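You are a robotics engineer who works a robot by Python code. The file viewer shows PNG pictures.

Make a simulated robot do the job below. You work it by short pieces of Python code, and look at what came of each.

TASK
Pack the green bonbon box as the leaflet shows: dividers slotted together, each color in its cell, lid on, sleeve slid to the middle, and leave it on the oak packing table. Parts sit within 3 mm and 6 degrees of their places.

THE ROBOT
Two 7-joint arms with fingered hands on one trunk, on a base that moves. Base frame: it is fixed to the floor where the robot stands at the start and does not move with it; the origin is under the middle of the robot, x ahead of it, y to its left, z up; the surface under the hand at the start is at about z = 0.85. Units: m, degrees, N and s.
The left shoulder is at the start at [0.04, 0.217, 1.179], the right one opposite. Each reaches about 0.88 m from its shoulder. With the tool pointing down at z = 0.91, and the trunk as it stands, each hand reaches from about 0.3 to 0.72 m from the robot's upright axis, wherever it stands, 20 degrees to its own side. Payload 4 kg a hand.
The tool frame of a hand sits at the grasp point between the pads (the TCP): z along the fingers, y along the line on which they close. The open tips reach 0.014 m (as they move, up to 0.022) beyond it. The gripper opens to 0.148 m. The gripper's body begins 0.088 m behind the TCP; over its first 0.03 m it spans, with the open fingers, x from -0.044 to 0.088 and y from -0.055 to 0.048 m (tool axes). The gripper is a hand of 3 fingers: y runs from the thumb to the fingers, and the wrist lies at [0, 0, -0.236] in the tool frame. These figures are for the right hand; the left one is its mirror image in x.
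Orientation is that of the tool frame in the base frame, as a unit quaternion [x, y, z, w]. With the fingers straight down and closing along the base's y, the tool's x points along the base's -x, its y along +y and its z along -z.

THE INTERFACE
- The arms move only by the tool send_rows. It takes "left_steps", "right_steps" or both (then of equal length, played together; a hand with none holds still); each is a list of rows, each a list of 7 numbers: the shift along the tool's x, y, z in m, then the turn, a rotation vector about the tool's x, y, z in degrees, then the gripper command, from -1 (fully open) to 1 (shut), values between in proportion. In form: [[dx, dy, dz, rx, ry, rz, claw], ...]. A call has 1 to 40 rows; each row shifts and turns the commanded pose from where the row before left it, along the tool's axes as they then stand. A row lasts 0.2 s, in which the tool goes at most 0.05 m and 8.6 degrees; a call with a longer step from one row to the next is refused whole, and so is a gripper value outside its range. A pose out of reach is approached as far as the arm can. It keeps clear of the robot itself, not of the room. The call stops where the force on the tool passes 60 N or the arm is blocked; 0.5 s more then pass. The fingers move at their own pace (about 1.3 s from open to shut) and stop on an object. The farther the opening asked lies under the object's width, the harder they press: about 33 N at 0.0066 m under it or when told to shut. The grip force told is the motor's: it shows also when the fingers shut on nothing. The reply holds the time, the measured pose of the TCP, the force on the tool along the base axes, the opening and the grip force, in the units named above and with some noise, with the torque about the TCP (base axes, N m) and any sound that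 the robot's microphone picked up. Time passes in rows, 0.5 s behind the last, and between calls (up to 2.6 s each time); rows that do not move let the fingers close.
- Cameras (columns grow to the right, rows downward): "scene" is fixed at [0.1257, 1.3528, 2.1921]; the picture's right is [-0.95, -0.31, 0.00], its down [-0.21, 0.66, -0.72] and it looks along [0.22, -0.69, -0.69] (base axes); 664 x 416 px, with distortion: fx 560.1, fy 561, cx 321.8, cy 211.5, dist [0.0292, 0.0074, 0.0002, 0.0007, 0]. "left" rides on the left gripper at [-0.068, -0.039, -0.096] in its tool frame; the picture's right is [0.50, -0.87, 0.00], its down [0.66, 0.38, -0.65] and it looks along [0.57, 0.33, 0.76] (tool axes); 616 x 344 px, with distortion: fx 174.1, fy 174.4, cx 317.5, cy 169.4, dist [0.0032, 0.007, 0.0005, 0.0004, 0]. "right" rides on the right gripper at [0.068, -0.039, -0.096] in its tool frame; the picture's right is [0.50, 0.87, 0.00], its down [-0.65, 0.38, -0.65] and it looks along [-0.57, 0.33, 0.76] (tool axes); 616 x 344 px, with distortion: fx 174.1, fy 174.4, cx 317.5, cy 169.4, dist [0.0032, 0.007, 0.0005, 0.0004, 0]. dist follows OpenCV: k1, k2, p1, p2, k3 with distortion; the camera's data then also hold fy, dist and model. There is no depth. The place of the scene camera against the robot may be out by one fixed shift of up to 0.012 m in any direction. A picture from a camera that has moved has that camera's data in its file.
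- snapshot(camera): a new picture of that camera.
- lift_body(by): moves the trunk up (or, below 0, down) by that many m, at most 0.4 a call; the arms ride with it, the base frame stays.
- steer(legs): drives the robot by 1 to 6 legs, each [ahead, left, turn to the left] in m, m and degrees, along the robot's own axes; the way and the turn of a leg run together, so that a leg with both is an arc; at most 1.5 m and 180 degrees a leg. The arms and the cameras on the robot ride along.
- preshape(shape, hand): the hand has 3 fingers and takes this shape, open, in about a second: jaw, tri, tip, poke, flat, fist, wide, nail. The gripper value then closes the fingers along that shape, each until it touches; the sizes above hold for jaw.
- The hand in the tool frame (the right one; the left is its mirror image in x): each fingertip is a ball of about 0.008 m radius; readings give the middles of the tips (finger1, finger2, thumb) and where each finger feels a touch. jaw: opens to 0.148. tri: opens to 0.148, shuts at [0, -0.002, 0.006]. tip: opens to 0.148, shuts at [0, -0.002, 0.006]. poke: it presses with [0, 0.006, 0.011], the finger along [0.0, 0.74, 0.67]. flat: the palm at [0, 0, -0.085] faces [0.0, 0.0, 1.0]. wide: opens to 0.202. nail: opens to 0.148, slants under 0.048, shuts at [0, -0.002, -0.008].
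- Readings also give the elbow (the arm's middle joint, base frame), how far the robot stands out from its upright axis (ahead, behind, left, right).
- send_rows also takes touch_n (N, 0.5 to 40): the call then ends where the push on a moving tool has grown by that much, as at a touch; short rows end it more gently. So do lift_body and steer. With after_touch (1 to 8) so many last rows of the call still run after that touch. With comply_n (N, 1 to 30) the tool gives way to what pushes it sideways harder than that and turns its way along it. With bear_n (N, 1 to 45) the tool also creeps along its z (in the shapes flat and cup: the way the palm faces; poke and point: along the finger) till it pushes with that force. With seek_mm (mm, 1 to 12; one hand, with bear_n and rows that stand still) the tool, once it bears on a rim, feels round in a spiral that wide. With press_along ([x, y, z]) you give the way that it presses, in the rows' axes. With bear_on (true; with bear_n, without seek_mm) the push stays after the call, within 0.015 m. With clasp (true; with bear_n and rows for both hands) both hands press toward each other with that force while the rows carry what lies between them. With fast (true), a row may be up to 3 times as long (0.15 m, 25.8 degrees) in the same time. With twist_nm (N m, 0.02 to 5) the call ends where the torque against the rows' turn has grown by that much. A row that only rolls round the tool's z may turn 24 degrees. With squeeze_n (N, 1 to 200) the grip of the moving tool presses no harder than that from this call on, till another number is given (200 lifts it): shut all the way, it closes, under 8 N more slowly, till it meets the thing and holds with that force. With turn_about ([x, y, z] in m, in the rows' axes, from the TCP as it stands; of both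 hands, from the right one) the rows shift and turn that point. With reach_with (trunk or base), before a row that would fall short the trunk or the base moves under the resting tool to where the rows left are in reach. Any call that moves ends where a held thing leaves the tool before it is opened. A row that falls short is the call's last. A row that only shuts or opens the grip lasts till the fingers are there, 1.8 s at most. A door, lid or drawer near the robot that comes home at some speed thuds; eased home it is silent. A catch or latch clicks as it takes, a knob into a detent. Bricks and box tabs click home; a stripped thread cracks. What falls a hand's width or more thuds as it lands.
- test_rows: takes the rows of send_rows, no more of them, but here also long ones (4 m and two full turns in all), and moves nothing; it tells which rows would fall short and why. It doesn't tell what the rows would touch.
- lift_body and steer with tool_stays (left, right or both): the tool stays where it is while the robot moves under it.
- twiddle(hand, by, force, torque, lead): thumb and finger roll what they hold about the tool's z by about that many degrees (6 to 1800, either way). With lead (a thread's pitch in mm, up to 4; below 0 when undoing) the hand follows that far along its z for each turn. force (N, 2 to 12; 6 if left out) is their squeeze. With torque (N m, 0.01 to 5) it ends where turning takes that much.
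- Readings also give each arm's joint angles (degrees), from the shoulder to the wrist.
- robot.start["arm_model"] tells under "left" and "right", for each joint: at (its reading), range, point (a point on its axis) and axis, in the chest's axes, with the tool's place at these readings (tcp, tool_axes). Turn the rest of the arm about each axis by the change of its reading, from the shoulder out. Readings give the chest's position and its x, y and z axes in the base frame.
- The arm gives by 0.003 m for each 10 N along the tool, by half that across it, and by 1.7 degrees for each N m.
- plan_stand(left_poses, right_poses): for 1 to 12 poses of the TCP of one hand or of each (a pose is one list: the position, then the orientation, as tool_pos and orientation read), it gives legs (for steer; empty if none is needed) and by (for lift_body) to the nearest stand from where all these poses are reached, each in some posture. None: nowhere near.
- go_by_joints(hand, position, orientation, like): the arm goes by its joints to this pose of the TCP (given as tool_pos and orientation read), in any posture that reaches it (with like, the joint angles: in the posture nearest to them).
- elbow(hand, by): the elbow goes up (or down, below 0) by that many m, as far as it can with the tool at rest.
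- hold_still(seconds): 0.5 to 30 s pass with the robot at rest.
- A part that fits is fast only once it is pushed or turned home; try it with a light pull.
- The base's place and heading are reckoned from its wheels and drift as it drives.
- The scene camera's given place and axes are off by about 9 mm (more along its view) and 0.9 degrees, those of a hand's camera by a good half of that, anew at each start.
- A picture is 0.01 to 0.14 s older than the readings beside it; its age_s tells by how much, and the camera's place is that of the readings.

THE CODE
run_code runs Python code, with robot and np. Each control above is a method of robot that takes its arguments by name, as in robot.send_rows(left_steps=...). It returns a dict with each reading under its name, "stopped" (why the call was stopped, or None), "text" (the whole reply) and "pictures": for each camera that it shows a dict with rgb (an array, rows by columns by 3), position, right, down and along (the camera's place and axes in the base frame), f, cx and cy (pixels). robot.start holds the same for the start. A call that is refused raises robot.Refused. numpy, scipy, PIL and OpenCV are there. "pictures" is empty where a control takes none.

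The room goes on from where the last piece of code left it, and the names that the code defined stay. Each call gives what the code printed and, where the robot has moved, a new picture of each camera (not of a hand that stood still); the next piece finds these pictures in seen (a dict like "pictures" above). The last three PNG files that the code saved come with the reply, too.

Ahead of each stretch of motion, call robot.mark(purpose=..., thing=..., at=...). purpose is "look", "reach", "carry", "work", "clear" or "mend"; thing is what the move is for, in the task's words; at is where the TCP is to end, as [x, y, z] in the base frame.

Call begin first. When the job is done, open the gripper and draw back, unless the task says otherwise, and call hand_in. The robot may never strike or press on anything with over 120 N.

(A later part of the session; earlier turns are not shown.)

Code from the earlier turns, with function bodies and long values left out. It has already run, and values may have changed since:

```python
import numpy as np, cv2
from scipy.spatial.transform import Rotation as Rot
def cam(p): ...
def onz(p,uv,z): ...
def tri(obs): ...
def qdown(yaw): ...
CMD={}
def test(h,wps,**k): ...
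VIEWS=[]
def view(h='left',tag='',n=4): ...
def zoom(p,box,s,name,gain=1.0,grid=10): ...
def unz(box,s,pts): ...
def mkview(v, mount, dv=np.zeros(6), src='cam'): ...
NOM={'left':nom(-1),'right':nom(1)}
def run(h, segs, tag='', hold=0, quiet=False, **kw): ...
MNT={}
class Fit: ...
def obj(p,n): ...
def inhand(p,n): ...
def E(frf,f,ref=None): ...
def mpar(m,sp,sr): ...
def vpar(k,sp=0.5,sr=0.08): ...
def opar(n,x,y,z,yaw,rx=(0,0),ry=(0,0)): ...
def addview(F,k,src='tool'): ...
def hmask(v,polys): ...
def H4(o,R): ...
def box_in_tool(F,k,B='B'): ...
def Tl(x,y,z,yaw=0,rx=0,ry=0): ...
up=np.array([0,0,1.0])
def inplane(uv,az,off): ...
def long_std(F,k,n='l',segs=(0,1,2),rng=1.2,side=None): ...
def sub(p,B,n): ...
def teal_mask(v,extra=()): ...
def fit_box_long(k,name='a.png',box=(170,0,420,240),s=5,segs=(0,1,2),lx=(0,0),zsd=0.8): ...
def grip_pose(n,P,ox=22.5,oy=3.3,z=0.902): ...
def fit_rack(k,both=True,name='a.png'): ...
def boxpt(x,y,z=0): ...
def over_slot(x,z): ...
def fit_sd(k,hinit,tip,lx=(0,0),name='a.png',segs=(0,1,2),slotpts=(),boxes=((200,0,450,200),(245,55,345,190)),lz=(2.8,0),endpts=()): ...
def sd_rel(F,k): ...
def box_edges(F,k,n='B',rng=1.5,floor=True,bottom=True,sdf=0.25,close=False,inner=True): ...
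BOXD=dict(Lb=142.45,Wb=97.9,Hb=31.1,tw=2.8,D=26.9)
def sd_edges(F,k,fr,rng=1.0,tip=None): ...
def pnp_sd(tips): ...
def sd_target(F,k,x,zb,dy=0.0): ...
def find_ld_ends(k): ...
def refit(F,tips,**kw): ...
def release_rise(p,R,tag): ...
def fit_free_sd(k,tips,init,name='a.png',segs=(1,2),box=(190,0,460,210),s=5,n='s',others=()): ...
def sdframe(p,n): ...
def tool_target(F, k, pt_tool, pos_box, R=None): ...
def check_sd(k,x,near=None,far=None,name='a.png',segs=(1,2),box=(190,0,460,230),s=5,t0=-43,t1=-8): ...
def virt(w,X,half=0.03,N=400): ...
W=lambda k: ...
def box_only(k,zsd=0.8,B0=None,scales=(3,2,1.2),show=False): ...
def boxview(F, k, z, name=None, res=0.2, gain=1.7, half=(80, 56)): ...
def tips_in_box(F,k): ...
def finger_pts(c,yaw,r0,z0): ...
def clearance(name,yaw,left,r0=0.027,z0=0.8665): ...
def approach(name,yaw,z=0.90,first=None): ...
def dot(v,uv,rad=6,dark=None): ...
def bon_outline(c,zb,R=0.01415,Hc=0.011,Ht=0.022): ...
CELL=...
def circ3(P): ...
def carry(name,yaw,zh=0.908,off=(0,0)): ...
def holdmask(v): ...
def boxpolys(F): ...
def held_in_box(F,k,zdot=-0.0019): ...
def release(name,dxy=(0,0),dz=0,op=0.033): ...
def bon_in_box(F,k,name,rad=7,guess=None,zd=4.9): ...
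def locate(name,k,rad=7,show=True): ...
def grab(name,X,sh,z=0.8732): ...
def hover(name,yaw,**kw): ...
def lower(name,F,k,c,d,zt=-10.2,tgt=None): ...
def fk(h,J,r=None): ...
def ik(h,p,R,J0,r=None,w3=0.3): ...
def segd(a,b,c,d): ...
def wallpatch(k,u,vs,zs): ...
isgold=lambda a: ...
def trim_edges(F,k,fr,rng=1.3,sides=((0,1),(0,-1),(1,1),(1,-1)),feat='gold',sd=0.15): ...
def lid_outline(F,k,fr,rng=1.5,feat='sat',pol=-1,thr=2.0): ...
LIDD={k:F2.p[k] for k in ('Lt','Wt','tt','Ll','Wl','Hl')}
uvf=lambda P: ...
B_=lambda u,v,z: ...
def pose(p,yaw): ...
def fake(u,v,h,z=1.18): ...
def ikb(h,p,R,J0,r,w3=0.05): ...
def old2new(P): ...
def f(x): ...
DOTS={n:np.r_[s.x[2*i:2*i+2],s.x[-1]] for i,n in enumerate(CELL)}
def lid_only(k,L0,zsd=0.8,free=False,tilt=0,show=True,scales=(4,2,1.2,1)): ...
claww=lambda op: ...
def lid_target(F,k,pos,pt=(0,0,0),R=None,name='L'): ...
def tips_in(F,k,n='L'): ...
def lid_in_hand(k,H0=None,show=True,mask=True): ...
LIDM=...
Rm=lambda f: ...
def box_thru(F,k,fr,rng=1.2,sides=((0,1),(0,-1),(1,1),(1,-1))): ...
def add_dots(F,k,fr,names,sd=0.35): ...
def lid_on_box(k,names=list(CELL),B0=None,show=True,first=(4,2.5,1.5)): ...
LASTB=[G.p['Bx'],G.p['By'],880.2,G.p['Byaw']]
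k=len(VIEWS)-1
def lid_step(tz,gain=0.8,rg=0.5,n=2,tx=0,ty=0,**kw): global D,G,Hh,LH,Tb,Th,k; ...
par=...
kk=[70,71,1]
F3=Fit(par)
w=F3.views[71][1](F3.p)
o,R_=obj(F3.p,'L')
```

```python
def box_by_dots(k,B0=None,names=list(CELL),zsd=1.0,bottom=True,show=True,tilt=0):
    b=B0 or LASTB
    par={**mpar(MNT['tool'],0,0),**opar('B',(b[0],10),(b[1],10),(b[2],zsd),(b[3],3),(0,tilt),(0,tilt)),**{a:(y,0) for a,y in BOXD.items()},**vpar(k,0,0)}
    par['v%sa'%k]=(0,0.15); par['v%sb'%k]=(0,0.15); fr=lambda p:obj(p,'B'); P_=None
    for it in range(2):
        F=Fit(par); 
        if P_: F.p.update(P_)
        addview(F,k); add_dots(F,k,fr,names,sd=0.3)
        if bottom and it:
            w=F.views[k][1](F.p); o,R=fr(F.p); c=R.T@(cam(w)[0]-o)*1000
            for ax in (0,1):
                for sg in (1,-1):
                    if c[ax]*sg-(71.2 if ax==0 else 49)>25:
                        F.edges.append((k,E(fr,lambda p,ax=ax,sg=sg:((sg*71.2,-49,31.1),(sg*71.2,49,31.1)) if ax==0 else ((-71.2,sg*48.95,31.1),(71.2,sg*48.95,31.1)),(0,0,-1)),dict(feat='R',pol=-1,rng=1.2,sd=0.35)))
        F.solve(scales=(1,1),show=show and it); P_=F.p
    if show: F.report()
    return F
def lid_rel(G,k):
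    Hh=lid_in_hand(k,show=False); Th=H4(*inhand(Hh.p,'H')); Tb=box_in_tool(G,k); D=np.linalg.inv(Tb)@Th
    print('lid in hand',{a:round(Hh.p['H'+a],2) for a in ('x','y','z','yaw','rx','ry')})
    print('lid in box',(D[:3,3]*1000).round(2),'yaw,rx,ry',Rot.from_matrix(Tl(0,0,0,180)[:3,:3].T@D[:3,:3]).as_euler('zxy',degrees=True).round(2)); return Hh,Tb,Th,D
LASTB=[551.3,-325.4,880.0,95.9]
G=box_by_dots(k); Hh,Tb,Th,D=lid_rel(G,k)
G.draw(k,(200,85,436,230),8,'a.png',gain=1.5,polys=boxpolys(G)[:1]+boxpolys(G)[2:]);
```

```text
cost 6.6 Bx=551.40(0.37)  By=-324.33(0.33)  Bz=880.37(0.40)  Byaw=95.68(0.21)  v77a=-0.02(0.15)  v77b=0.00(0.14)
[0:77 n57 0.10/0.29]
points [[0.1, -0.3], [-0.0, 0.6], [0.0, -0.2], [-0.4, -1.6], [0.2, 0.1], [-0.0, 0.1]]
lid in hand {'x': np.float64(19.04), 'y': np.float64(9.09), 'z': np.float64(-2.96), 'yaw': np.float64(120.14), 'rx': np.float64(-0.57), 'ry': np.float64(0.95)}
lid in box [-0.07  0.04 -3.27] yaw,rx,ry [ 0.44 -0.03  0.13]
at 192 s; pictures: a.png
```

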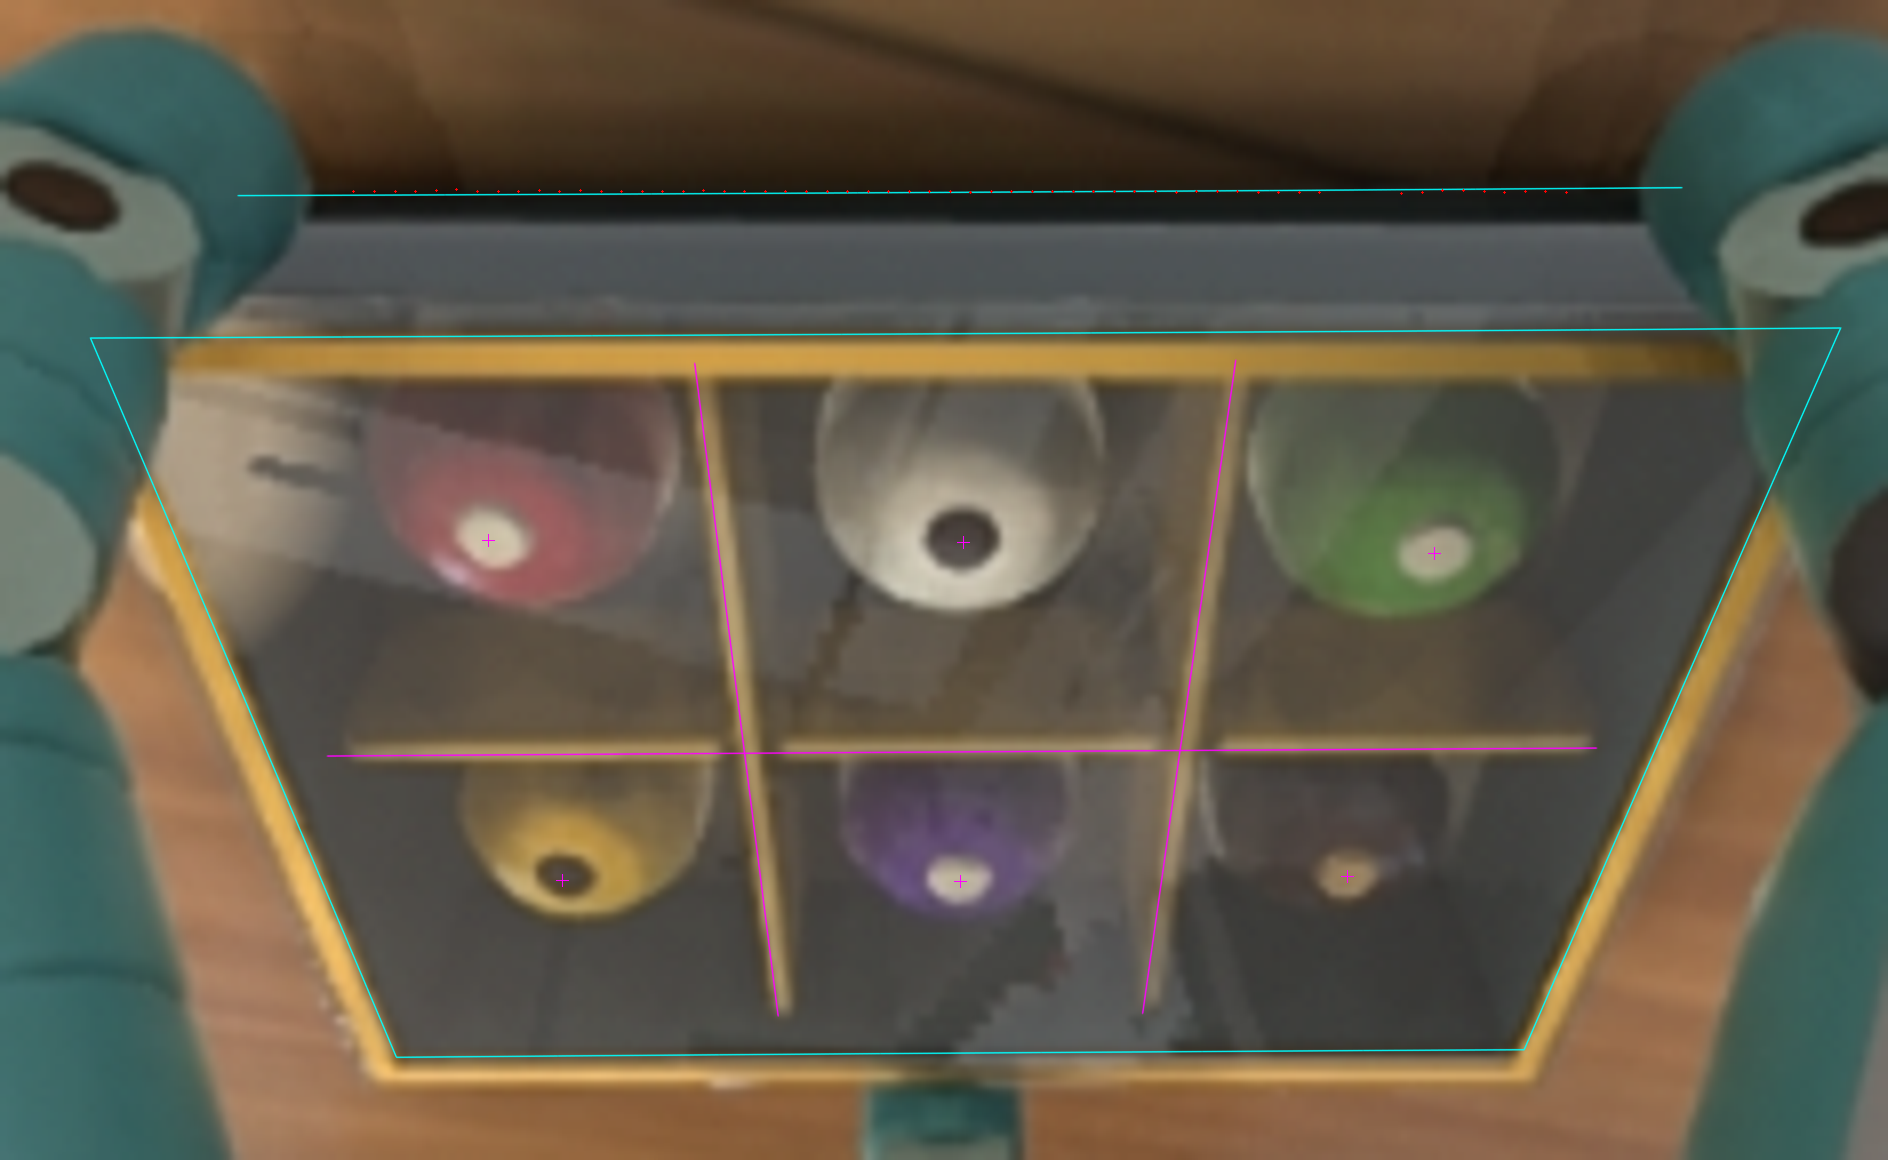

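```python
LH={a:Hh.p['H'+a] for a in ('x','y','z','yaw','rx','ry')}
r=run('left',[([(None,None,None)],dict(n=1))],'press lid',hold=3,bear_n=5)
print(r['text'][:420])
v=view('left','lid pressed',8); k=len(VIEWS)-1; v['mask']=hmask(v,LIDM)
G=box_by_dots(k); Hh,Tb,Th,D=lid_rel(G,k)
G.draw(k,(200,85,436,230),8,'a.png',gain=1.5,polys=boxpolys(G)[:1]+boxpolys(G)[2:]);
```

```text
press lid rows 4 stopped None pos [ 0.5718 -0.3218  0.88  ] yaw 35.38 err mm [-0.4 -1.2 -1.1] eang [-0.11 -0.03 -0.  ]
   F [0.3, 0.0, 5.7] M [-0.01, 0.08, 0.0] open 0.1382 grip 6.8 J [83.5, 11.4, -92.0, 96.3, -131.8, 106.2, 2.7]
   tips [[-0.0624, 0.0332, 0.0078], [0.0674, 0.0379, 0.0046], [0.0007, -0.0756, 0.0083]]
   extra left_mean force [-0.08, -0.21, 3.3]
   extra left_touch [[-0.0582, 0.0367, 0.0007], [0.0624, 0.0354, -0.0019], [0.0045, -0.0716, -0.0005]]
   extra right_mean force [-0.02, 0.16, -0.2]
t: 192.6
left_tool_pos: [0.5718, -0.3218, 0.88]
left_orientation: [-0.304, 0.953, -0.002, 0.01]
left_wrist_force: [0.3, 0.0, 5.7]
left_mean force: [-0.08, -0.21, 3.3]
left_moment: [-0.01, 0.08, 0.0]
left_opening: 0.1382
left_gripper_force: 6.8
left_shape: wide
left_fingertips: [[-0.0624, 0.0332, 0.0078], [0.0674, 0.0379, 0.0046], [0.0007, -0.0756, 0.0083]]
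left_touch: [[-0.0582, 0.0367, 0.0007], [0.0624, 0.0354, -0.0
cost 6.4 Bx=551.01(0.36)  By=-325.27(0.33)  Bz=880.33(0.40)  Byaw=95.86(0.19)  v78a=-0.03(0.15)  v78b=-0.02(0.14)
[0:78 n55 0.09/0.24]
points [[-0.1, -0.2], [-0.0, 0.7], [-0.1, -0.1], [-0.0, -1.7], [0.3, 0.1], [0.1, -0.0]]
lid in hand {'x': np.float64(18.74), 'y': np.float64(9.57), 'z': np.float64(-3.69), 'yaw': np.float64(119.98), 'rx': np.float64(-0.34), 'ry': np.float64(1.12)}
lid in box [-0.36  0.04 -2.9 ] yaw,rx,ry [ 0.46 -0.04 -0.28]
at 193 s; pictures: scene, a.png
```

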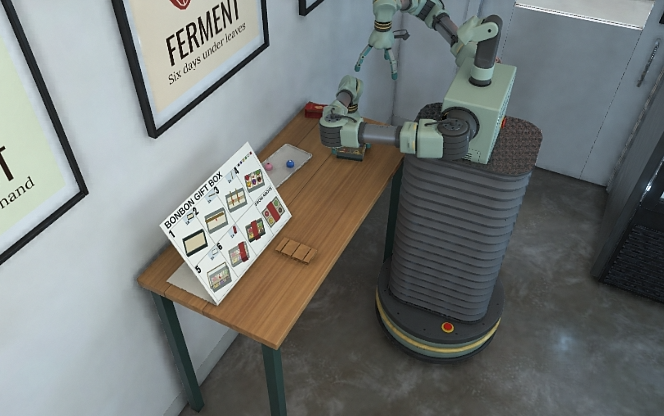

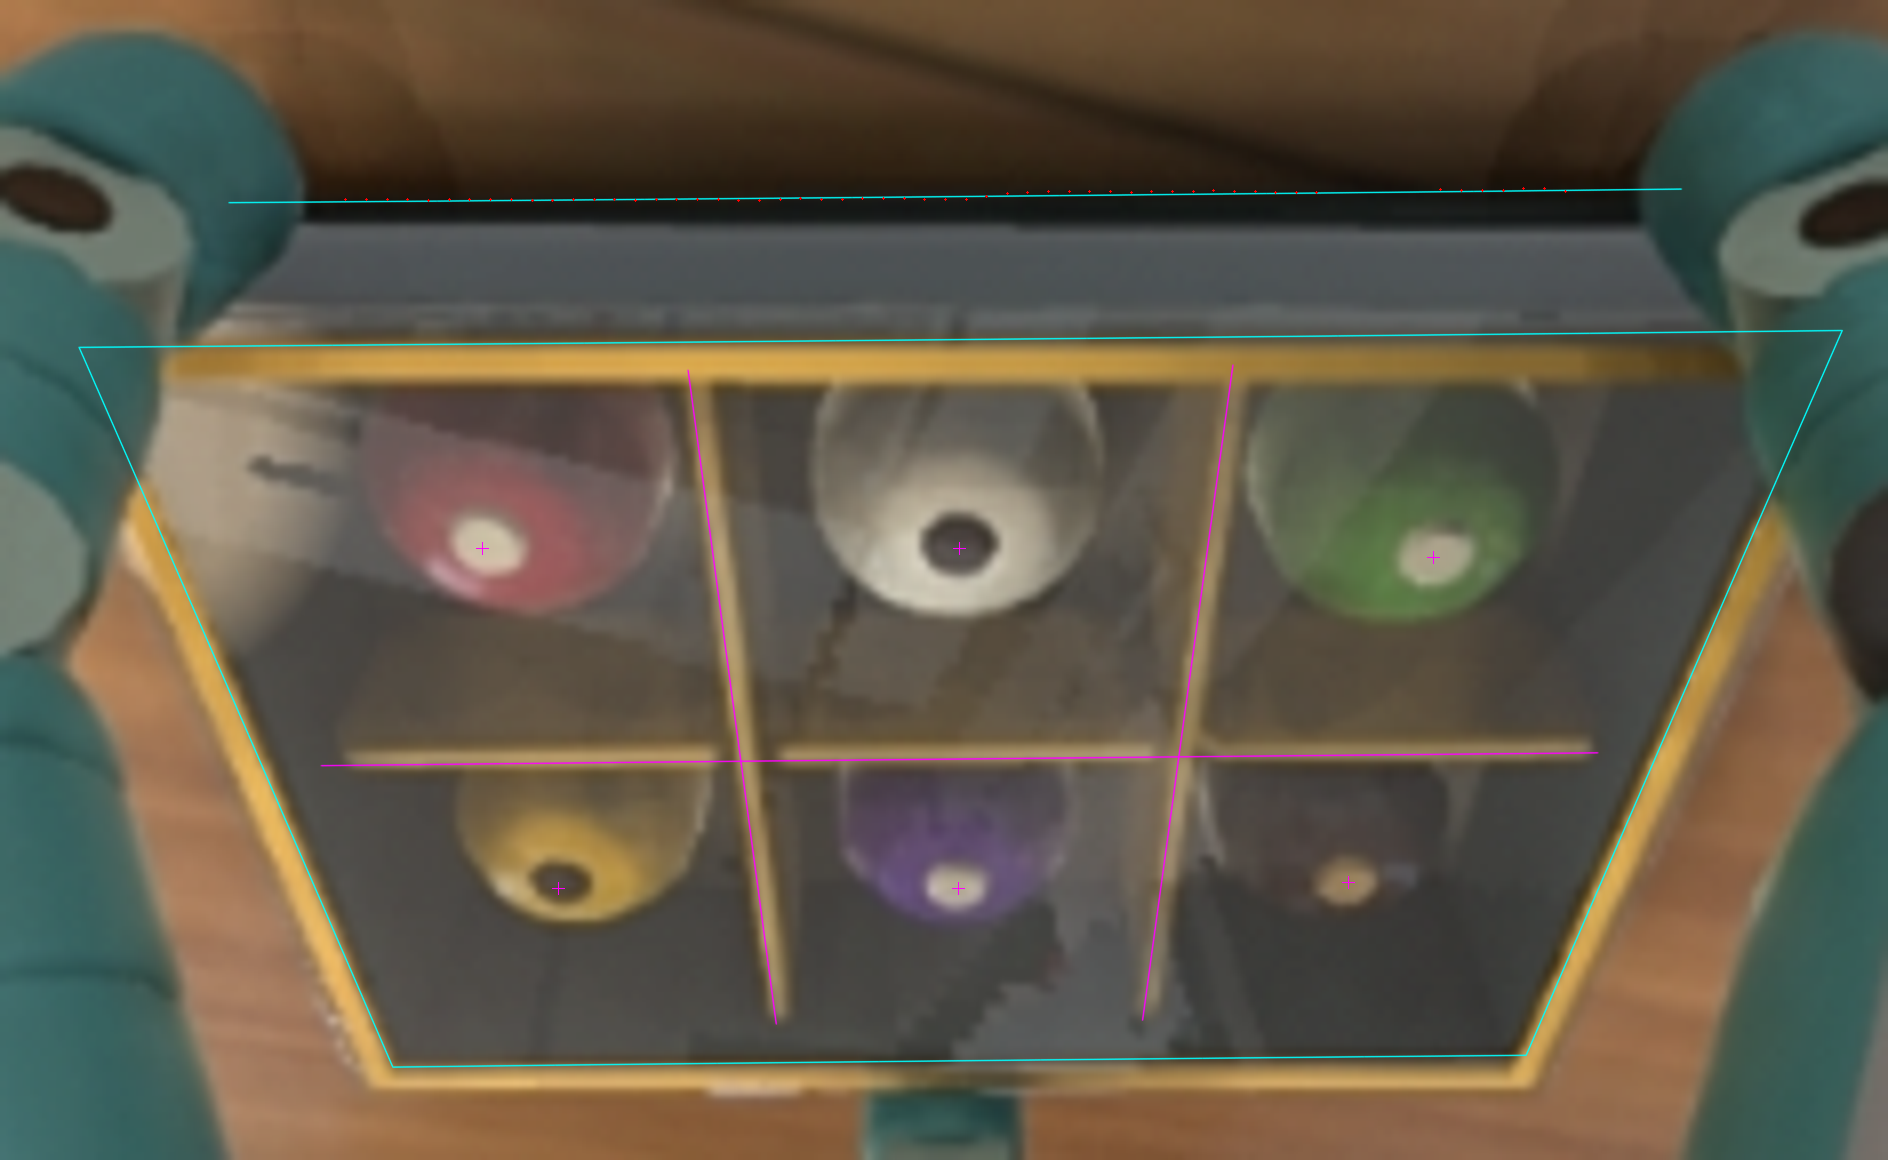

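```python
LH={a:Hh.p['H'+a] for a in ('x','y','z','yaw','rx','ry')}
p,R=CMD['left']
r=run('left',[([(p+0.0042*up,R,None)],dict(n=2,ease=False))],'pull lid',hold=2)
v=view('left','lid pulled',8); k=len(VIEWS)-1; v['mask']=hmask(v,LIDM)
G=box_by_dots(k,zsd=3); Hh,Tb,Th,D=lid_rel(G,k)
G.draw(k,(200,85,436,230),8,'a.png',gain=1.5,polys=boxpolys(G)[:1]+boxpolys(G)[2:]);
```

```text
pull lid rows 4 stopped None pos [ 0.5727 -0.3208  0.8822] yaw 35.38 err mm [ 0.9  1.  -2. ] eang [ 0.14 -0.07  0.  ]
   F [0.3, 0.0, -0.6] M [-0.01, -0.01, -0.02] open 0.1382 grip 6.9 J [83.9, 11.4, -91.9, 96.6, -131.6, 106.5, 2.7]
   tips [[-0.0623, 0.0327, 0.008], [0.0674, 0.0379, 0.0046], [0.0007, -0.0756, 0.0083]]
   extra left_mean force [-0.37, -0.31, 0.14]
   extra left_touch [[-0.0577, 0.0381, 0.003], [0.0649, 0.0357, -0.0014], [0.0053, -0.0718, 0.0001]]
   extra right_mean force [0.11, -0.11, 0.32]
cost 7.7 Bx=552.00(0.38)  By=-324.34(0.36)  Bz=879.84(0.45)  Byaw=95.37(0.20)  v79a=-0.04(0.16)  v79b=0.00(0.15)
[0:79 n56 0.18/0.10]
points [[-0.3, -0.2], [-0.1, 0.4], [0.1, -0.3], [0.0, -2.5], [0.2, 0.1], [0.1, 0.0]]
lid in hand {'x': np.float64(19.02), 'y': np.float64(9.64), 'z': np.float64(-2.96), 'yaw': np.float64(119.95), 'rx': np.float64(-0.53), 'ry': np.float64(1.23)}
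lid in box [-0.34  0.43 -4.86] yaw,rx,ry [-0.05  0.08 -0.04]
at 194 s; pictures: scene, left, a.png
```

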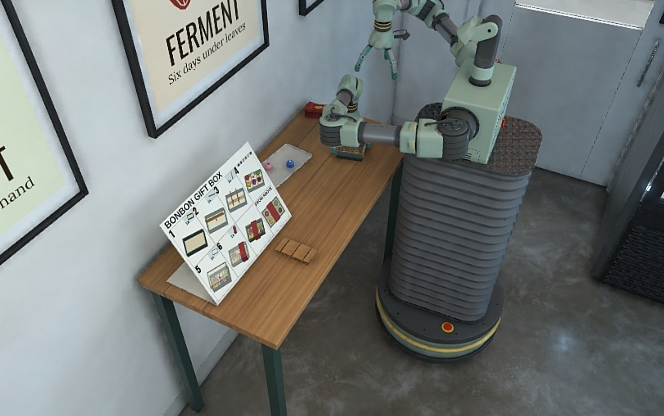

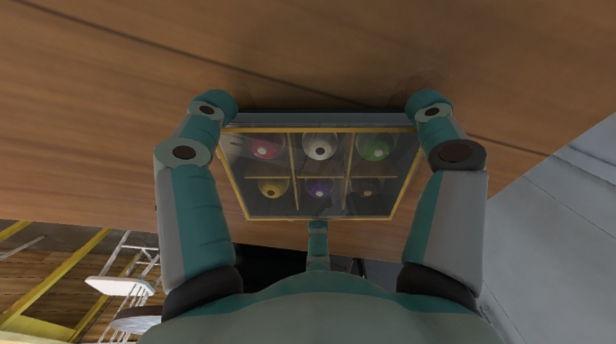

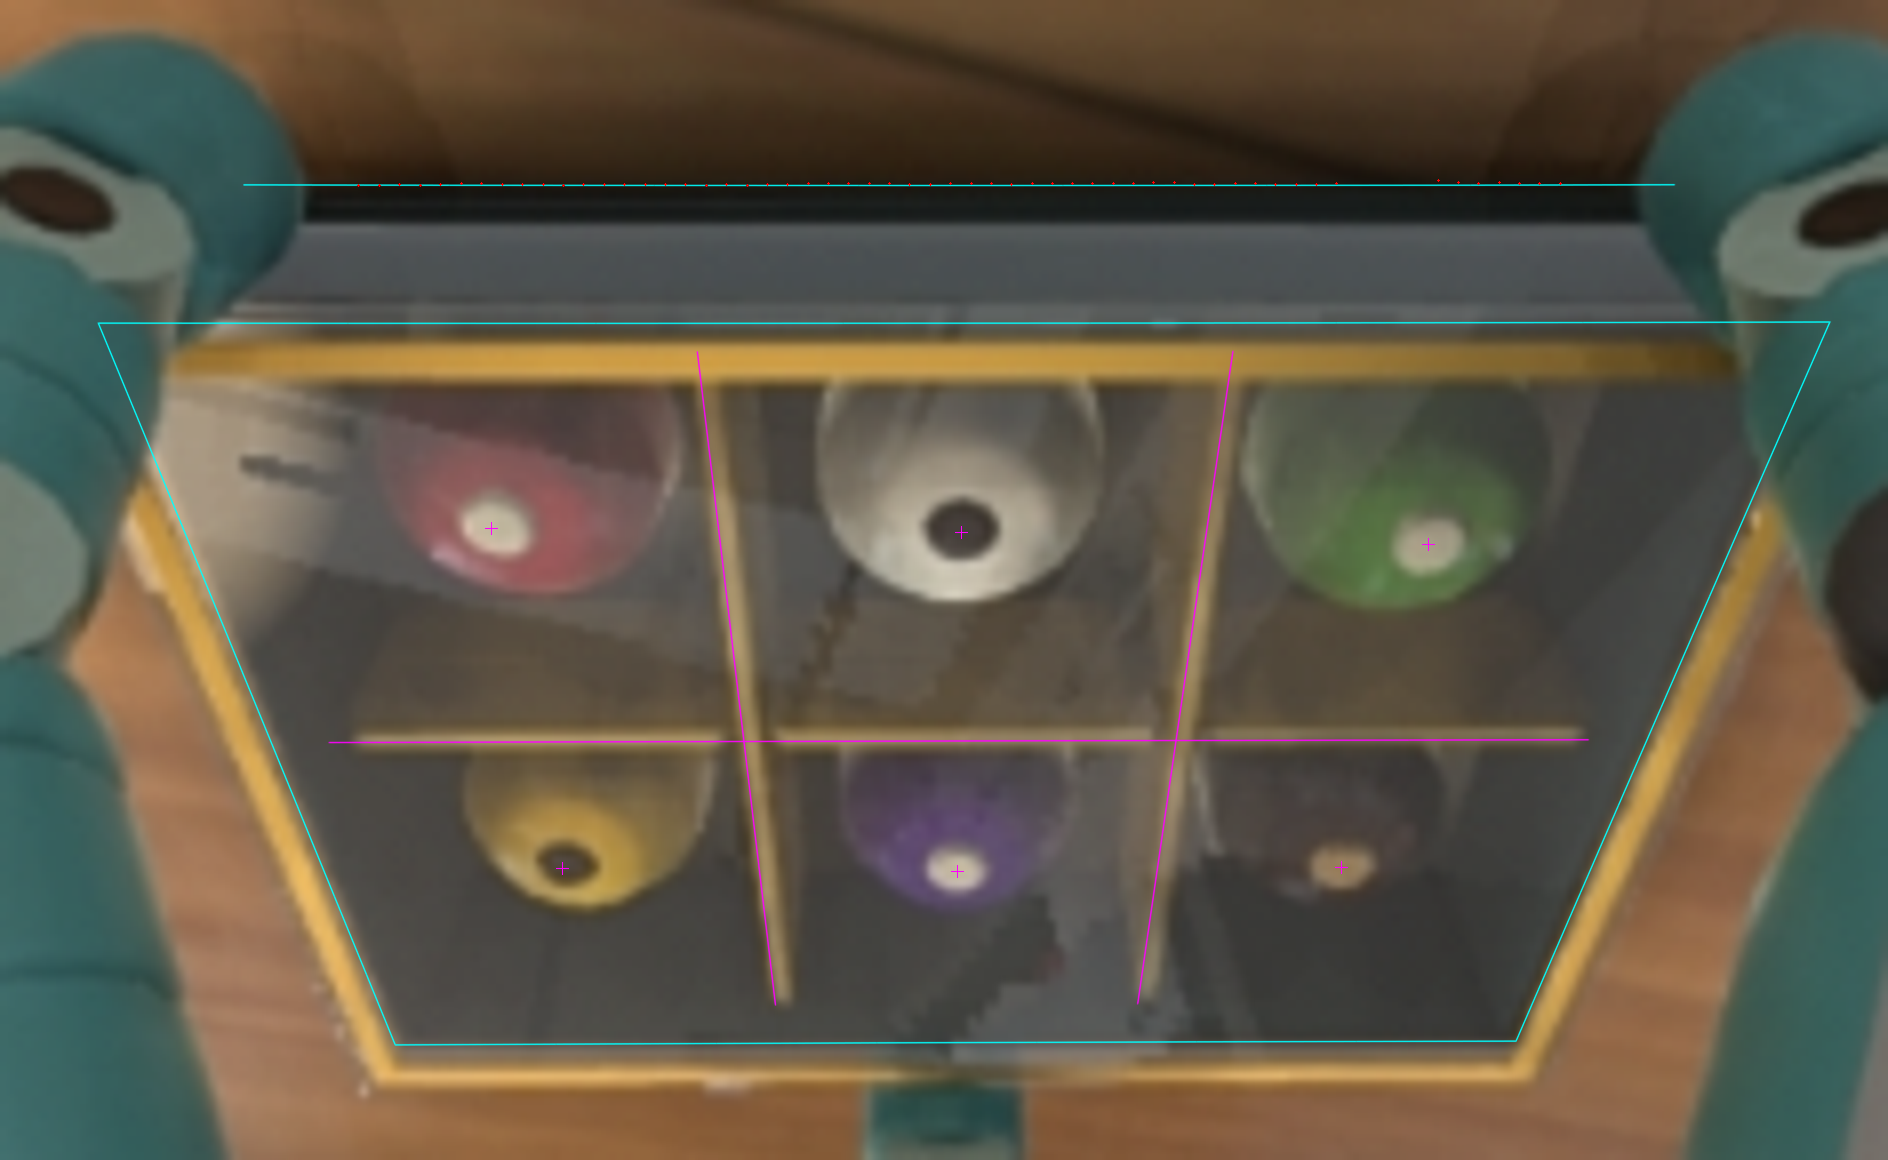

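```python
LH={a:Hh.p['H'+a] for a in ('x','y','z','yaw','rx','ry')}; kP=k; GP=G
w=G.views[k][1](G.p)
zoom(VIEWS[k],(470,80,616,230),8,'a.png',1.2)
zoom(VIEWS[69],(225,0,425,200),8,'b.png',1.3)
zoom(VIEWS[72],(470,275,520,325),20,'c.png',1.3)
print(NOM, VIEWS[69]['tag'])
```

```text
{'left': array([[ 0.49983071, -0.86612309, -0.00024042],
       [ 0.6547255 ,  0.37801703, -0.65455149],
       [ 0.56701304,  0.32700752,  0.75601739]]), 'right': array([[ 0.49983071,  0.86612309,  0.00024042],
       [-0.6547255 ,  0.37801703, -0.65455149],
       [-0.56701304,  0.32700752,  0.75601739]])} right after steer 2
at 194 s; pictures: a.png, b.png, c.png
```

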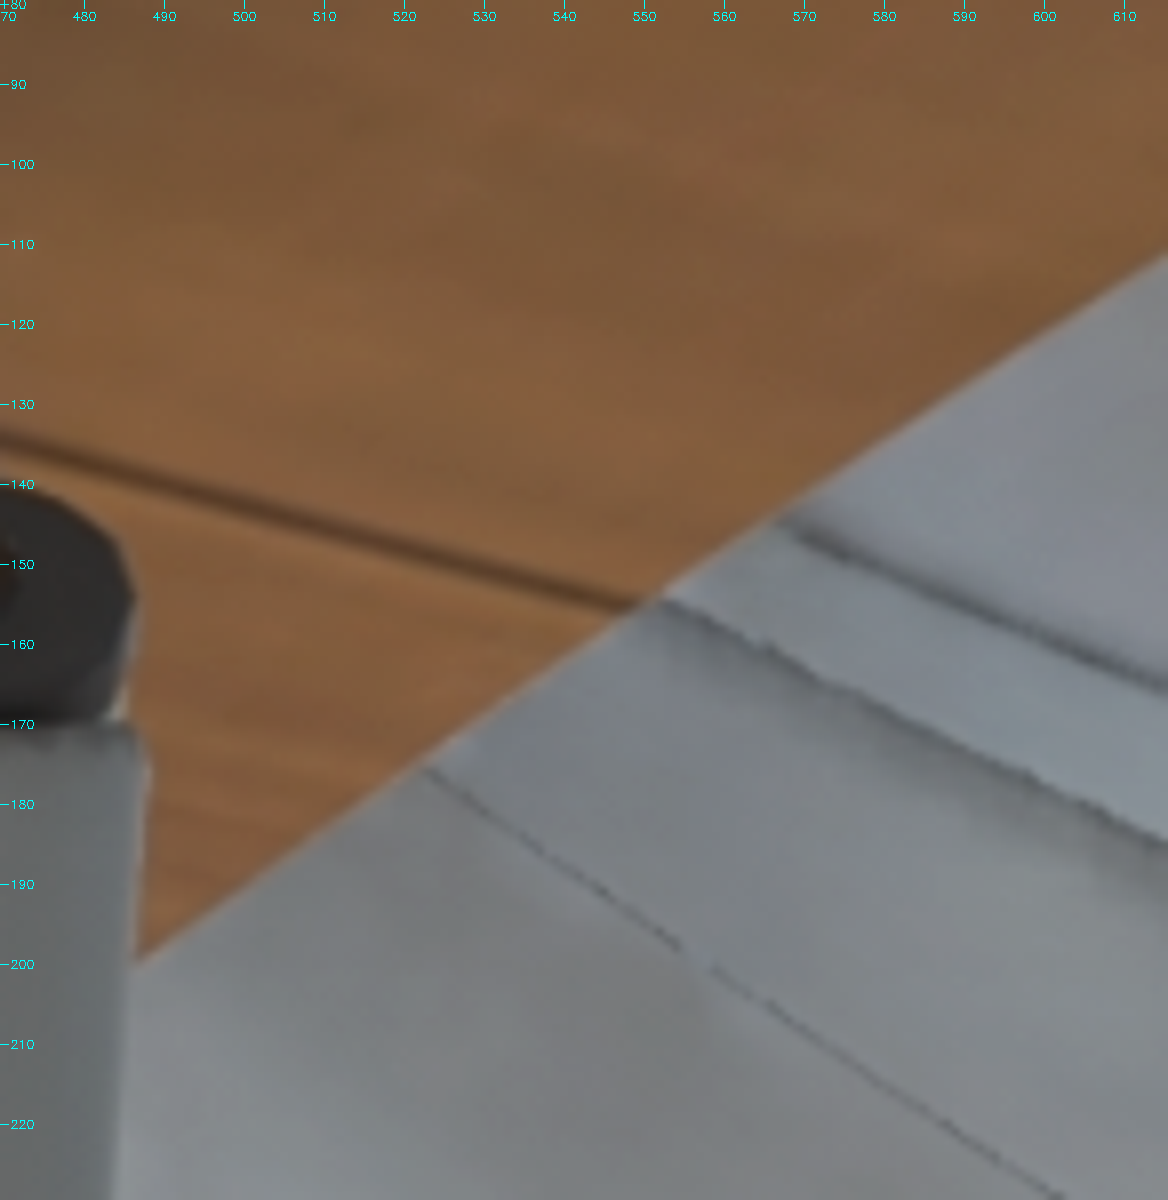

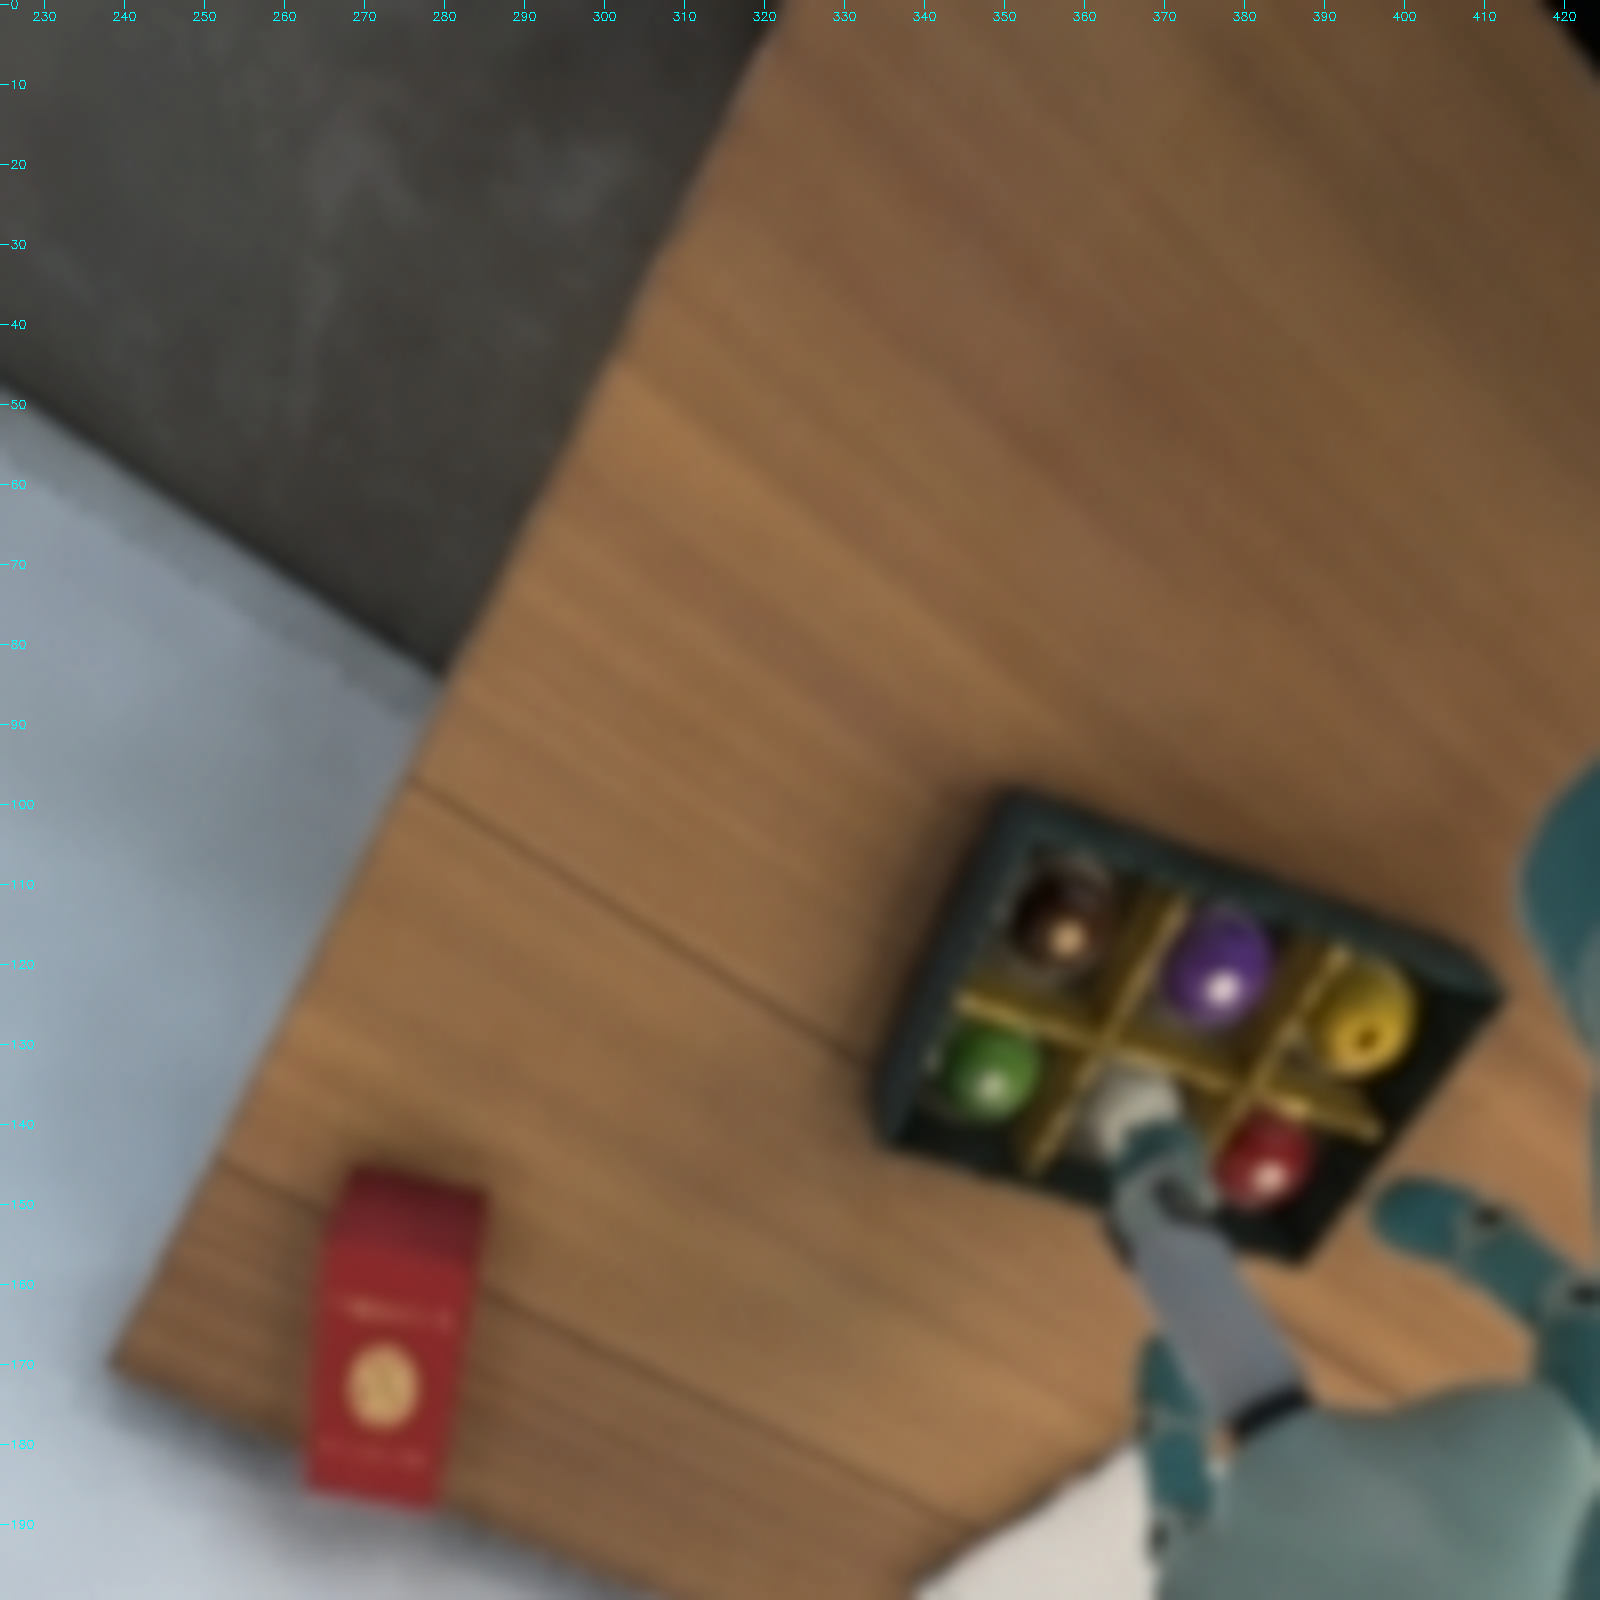

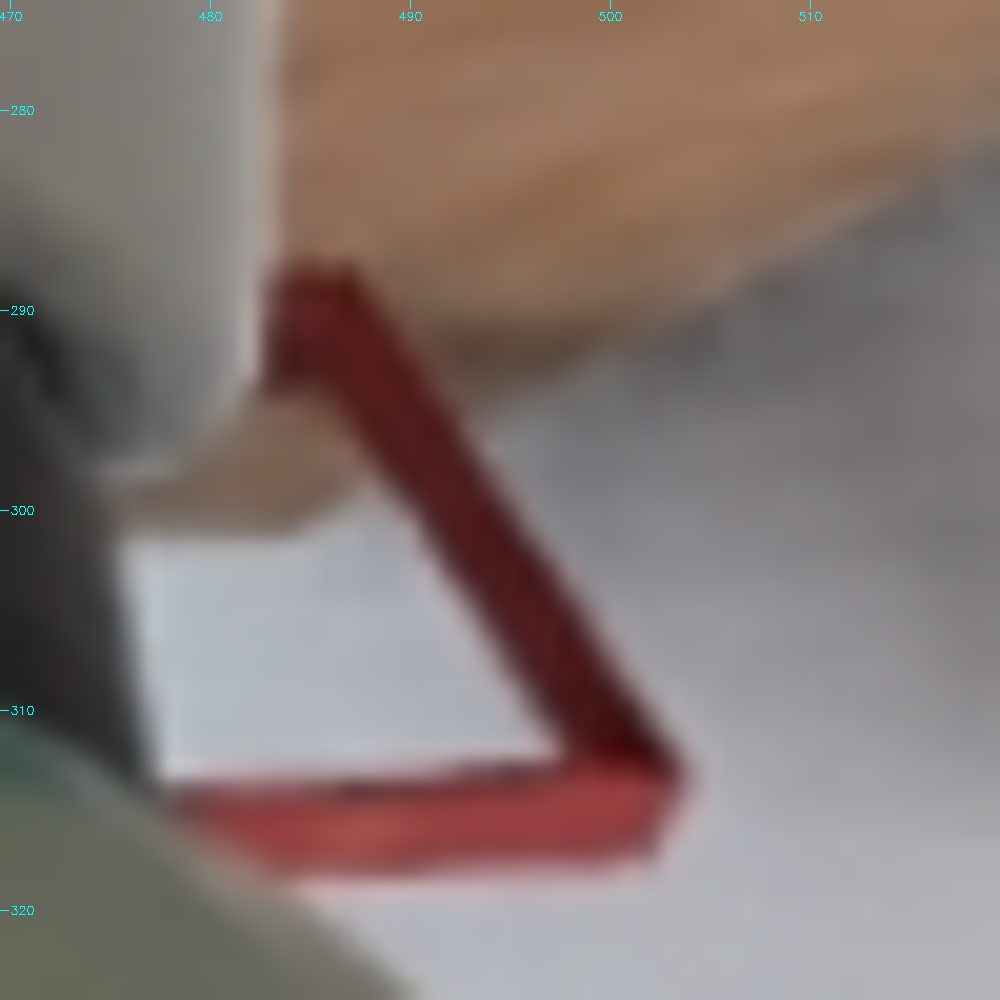

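```python
E1=[onz(w,uv,0.8495) for uv in unz((470,80),8,[(140,963),(640,612),(1165,253)])]; print(np.round(E1,4))
d=E1[2]-E1[0]; print('edge azimuth',np.degrees(np.arctan2(d[1],d[0])))
C0=np.array([0.3301,-0.4993,0.8495]); d=E1[2]-C0; AZ=np.degrees(np.arctan2(d[1],d[0])); print('from corner',AZ)
v=VIEWS[69]; wr=mkview(v,np.zeros(6),src='tool')
Tb0=H4(np.array([551.3,-325.0,880.3])*1e-3,qdown(95.8).as_matrix())
pts={'brown':(1067,940),'purple':(1222,990),'yellow':(1366,1039),'green':(992,1086),'red':(1270,1176)}
for n,pt in pts.items():
    Xt=(Tb0@np.r_[DOTS[n]*1e-3,1])[:3]; print(n,((onz(wr,unz((225,0),8,[pt])[0],Xt[2])-Xt)*1000).round(1))
for nm,pt,z in [('near R',(352,1166),0.8495),('near L',(488,1190),0.8495),('far R',(305,1489),0.888),('far L',(437,1511),0.888),('emblem',(383,1387),0.888),('tableBR',(107,1362),0.8495),('edge',(447,680),0.8495),('edge',(785,5),0.8495)]:
    print(nm,onz(wr,unz((225,0),8,[pt])[0],z).round(4))
w72=W(72)
print('sleeve far-left bottom corner',onz(w72,unz((470,275),20,[(352,262)])[0],0.8495))
print(tri([(w72,unz((470,275),20,[(692,775)])[0]),(wr,unz((225,0),8,[(437,1511)])[0])]))
```

```text
[[ 0.5093 -0.5303  0.8495]
 [ 0.5743 -0.5418  0.8495]
 [ 0.6171 -0.5479  0.8495]]
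edge azimuth -9.292682167873712
from corner -9.608871241010757
brown [ 4.8 -4.4  0. ]
purple [ 4.6 -4.7  0. ]
yellow [ 4.2 -6.8  0. ]
green [ 3.9 -4.5  0. ]
red [ 2.9 -5.6  0. ]
near R [ 0.7008 -0.5298  0.8495]
near L [ 0.6918 -0.4883  0.8495]
far R [ 0.8078 -0.511   0.888 ]
far L [ 0.7997 -0.4668  0.888 ]
emblem [ 0.7508 -0.4989  0.888 ]
tableBR [ 0.8165 -0.588   0.8495]
edge [ 0.5517 -0.5434  0.8495]
edge [ 0.4106 -0.5187  0.8495]
sleeve far-left bottom corner [ 0.80005633 -0.47720943  0.8495    ]
(array([ 0.79585001, -0.46734195,  0.89210012]), [0.0004783897067055545, 0.00047838970670588095])
at 194 s; pictures: none, as the robot has not moved
```

```python
U2=np.array([np.cos(np.radians(-9.6)),np.sin(np.radians(-9.6)),0]); V2=np.array([-U2[1],U2[0],0]); VE=float(np.array([0.5093,-0.5303,0])@V2); print('edge v',VE,'corner',C0@U2,C0@V2)
B2=lambda u,v,z:u*U2+v*V2+z*up; uv2=lambda P:np.round([np.dot(P,U2),np.dot(P,V2),P[2]],4)
SLC=np.array([0.746,-0.494,0.888]); psi=70.5; Rq=qdown(psi); ei=Rq.apply([-np.cos(np.radians(30)),np.sin(np.radians(30)),0]); print(ei)
qh=SLC+0.0358*ei; qh[2]=0.915; q1=qh+np.array([-0.018,-0.022,0.06])
p,R=CMD['right']; Rm=lambda f:R*Rot.from_rotvec((R.inv()*Rq).as_rotvec()*f)
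wps=[(np.array([0.63,-0.535,1.05]),Rm(0.55),None),(q1,Rq,None)]
print(test('right',wps+[(qh,Rq,None),(np.r_[qh[:2],0.873],Rq,None)],step=0.035,rstep=8))
robot.mark(purpose='reach',thing='sleeve',at=[float(qh[0]),float(qh[1]),0.8735])
r=run('right',[(wps,dict(step=0.035,rstep=8))],'toward sleeve')
print('left',r['left_tool_pos'],r['left_wrist_force'],r['chest position'])
v=view('right','toward sleeve',8); k=len(VIEWS)-1
zoom(v,(0,0,616,344),3,'a.png',1.3,grid=20)
```

```text
edge v -0.4379383757559779 corner 0.40874492707232357 -0.4372574580183178
[-0.18223553  0.98325491  0.        ]
every row is in reach
right fingertips at the last pose, as now bent (base frame): [[0.676, -0.513, 0.868], [0.724, -0.379, 0.868], [0.816, -0.488, 0.868]]
toward sleeve rows 11 stopped None pos [ 0.7219 -0.4829  0.9757] yaw 70.37 err mm [ 0.4 -2.1  0.7] eang [ 0.19  0.13 -0.13]
   F [-0.5, -0.2, 0.1] M [0.02, 0.0, 0.0] open 0.148 grip 0.0 J [96.4, 20.6, -95.9, 61.2, -118.0, 108.8, 19.4]
   tips [[0.0712, 0.0414, 0.0066], [-0.0713, 0.0409, 0.0053], [0.0002, -0.0815, 0.0065]]
   extra left_touch [[-0.0571, 0.0373, 0.0018], [0.0642, 0.0349, -0.0009], [0.0055, -0.0721, 0.0005]]
left [0.5726, -0.3207, 0.8824] [-0.5, 0.4, -1.2] [0.1188, -0.2628, 1.1765]
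at 196 s; pictures: scene, right, a.png
```

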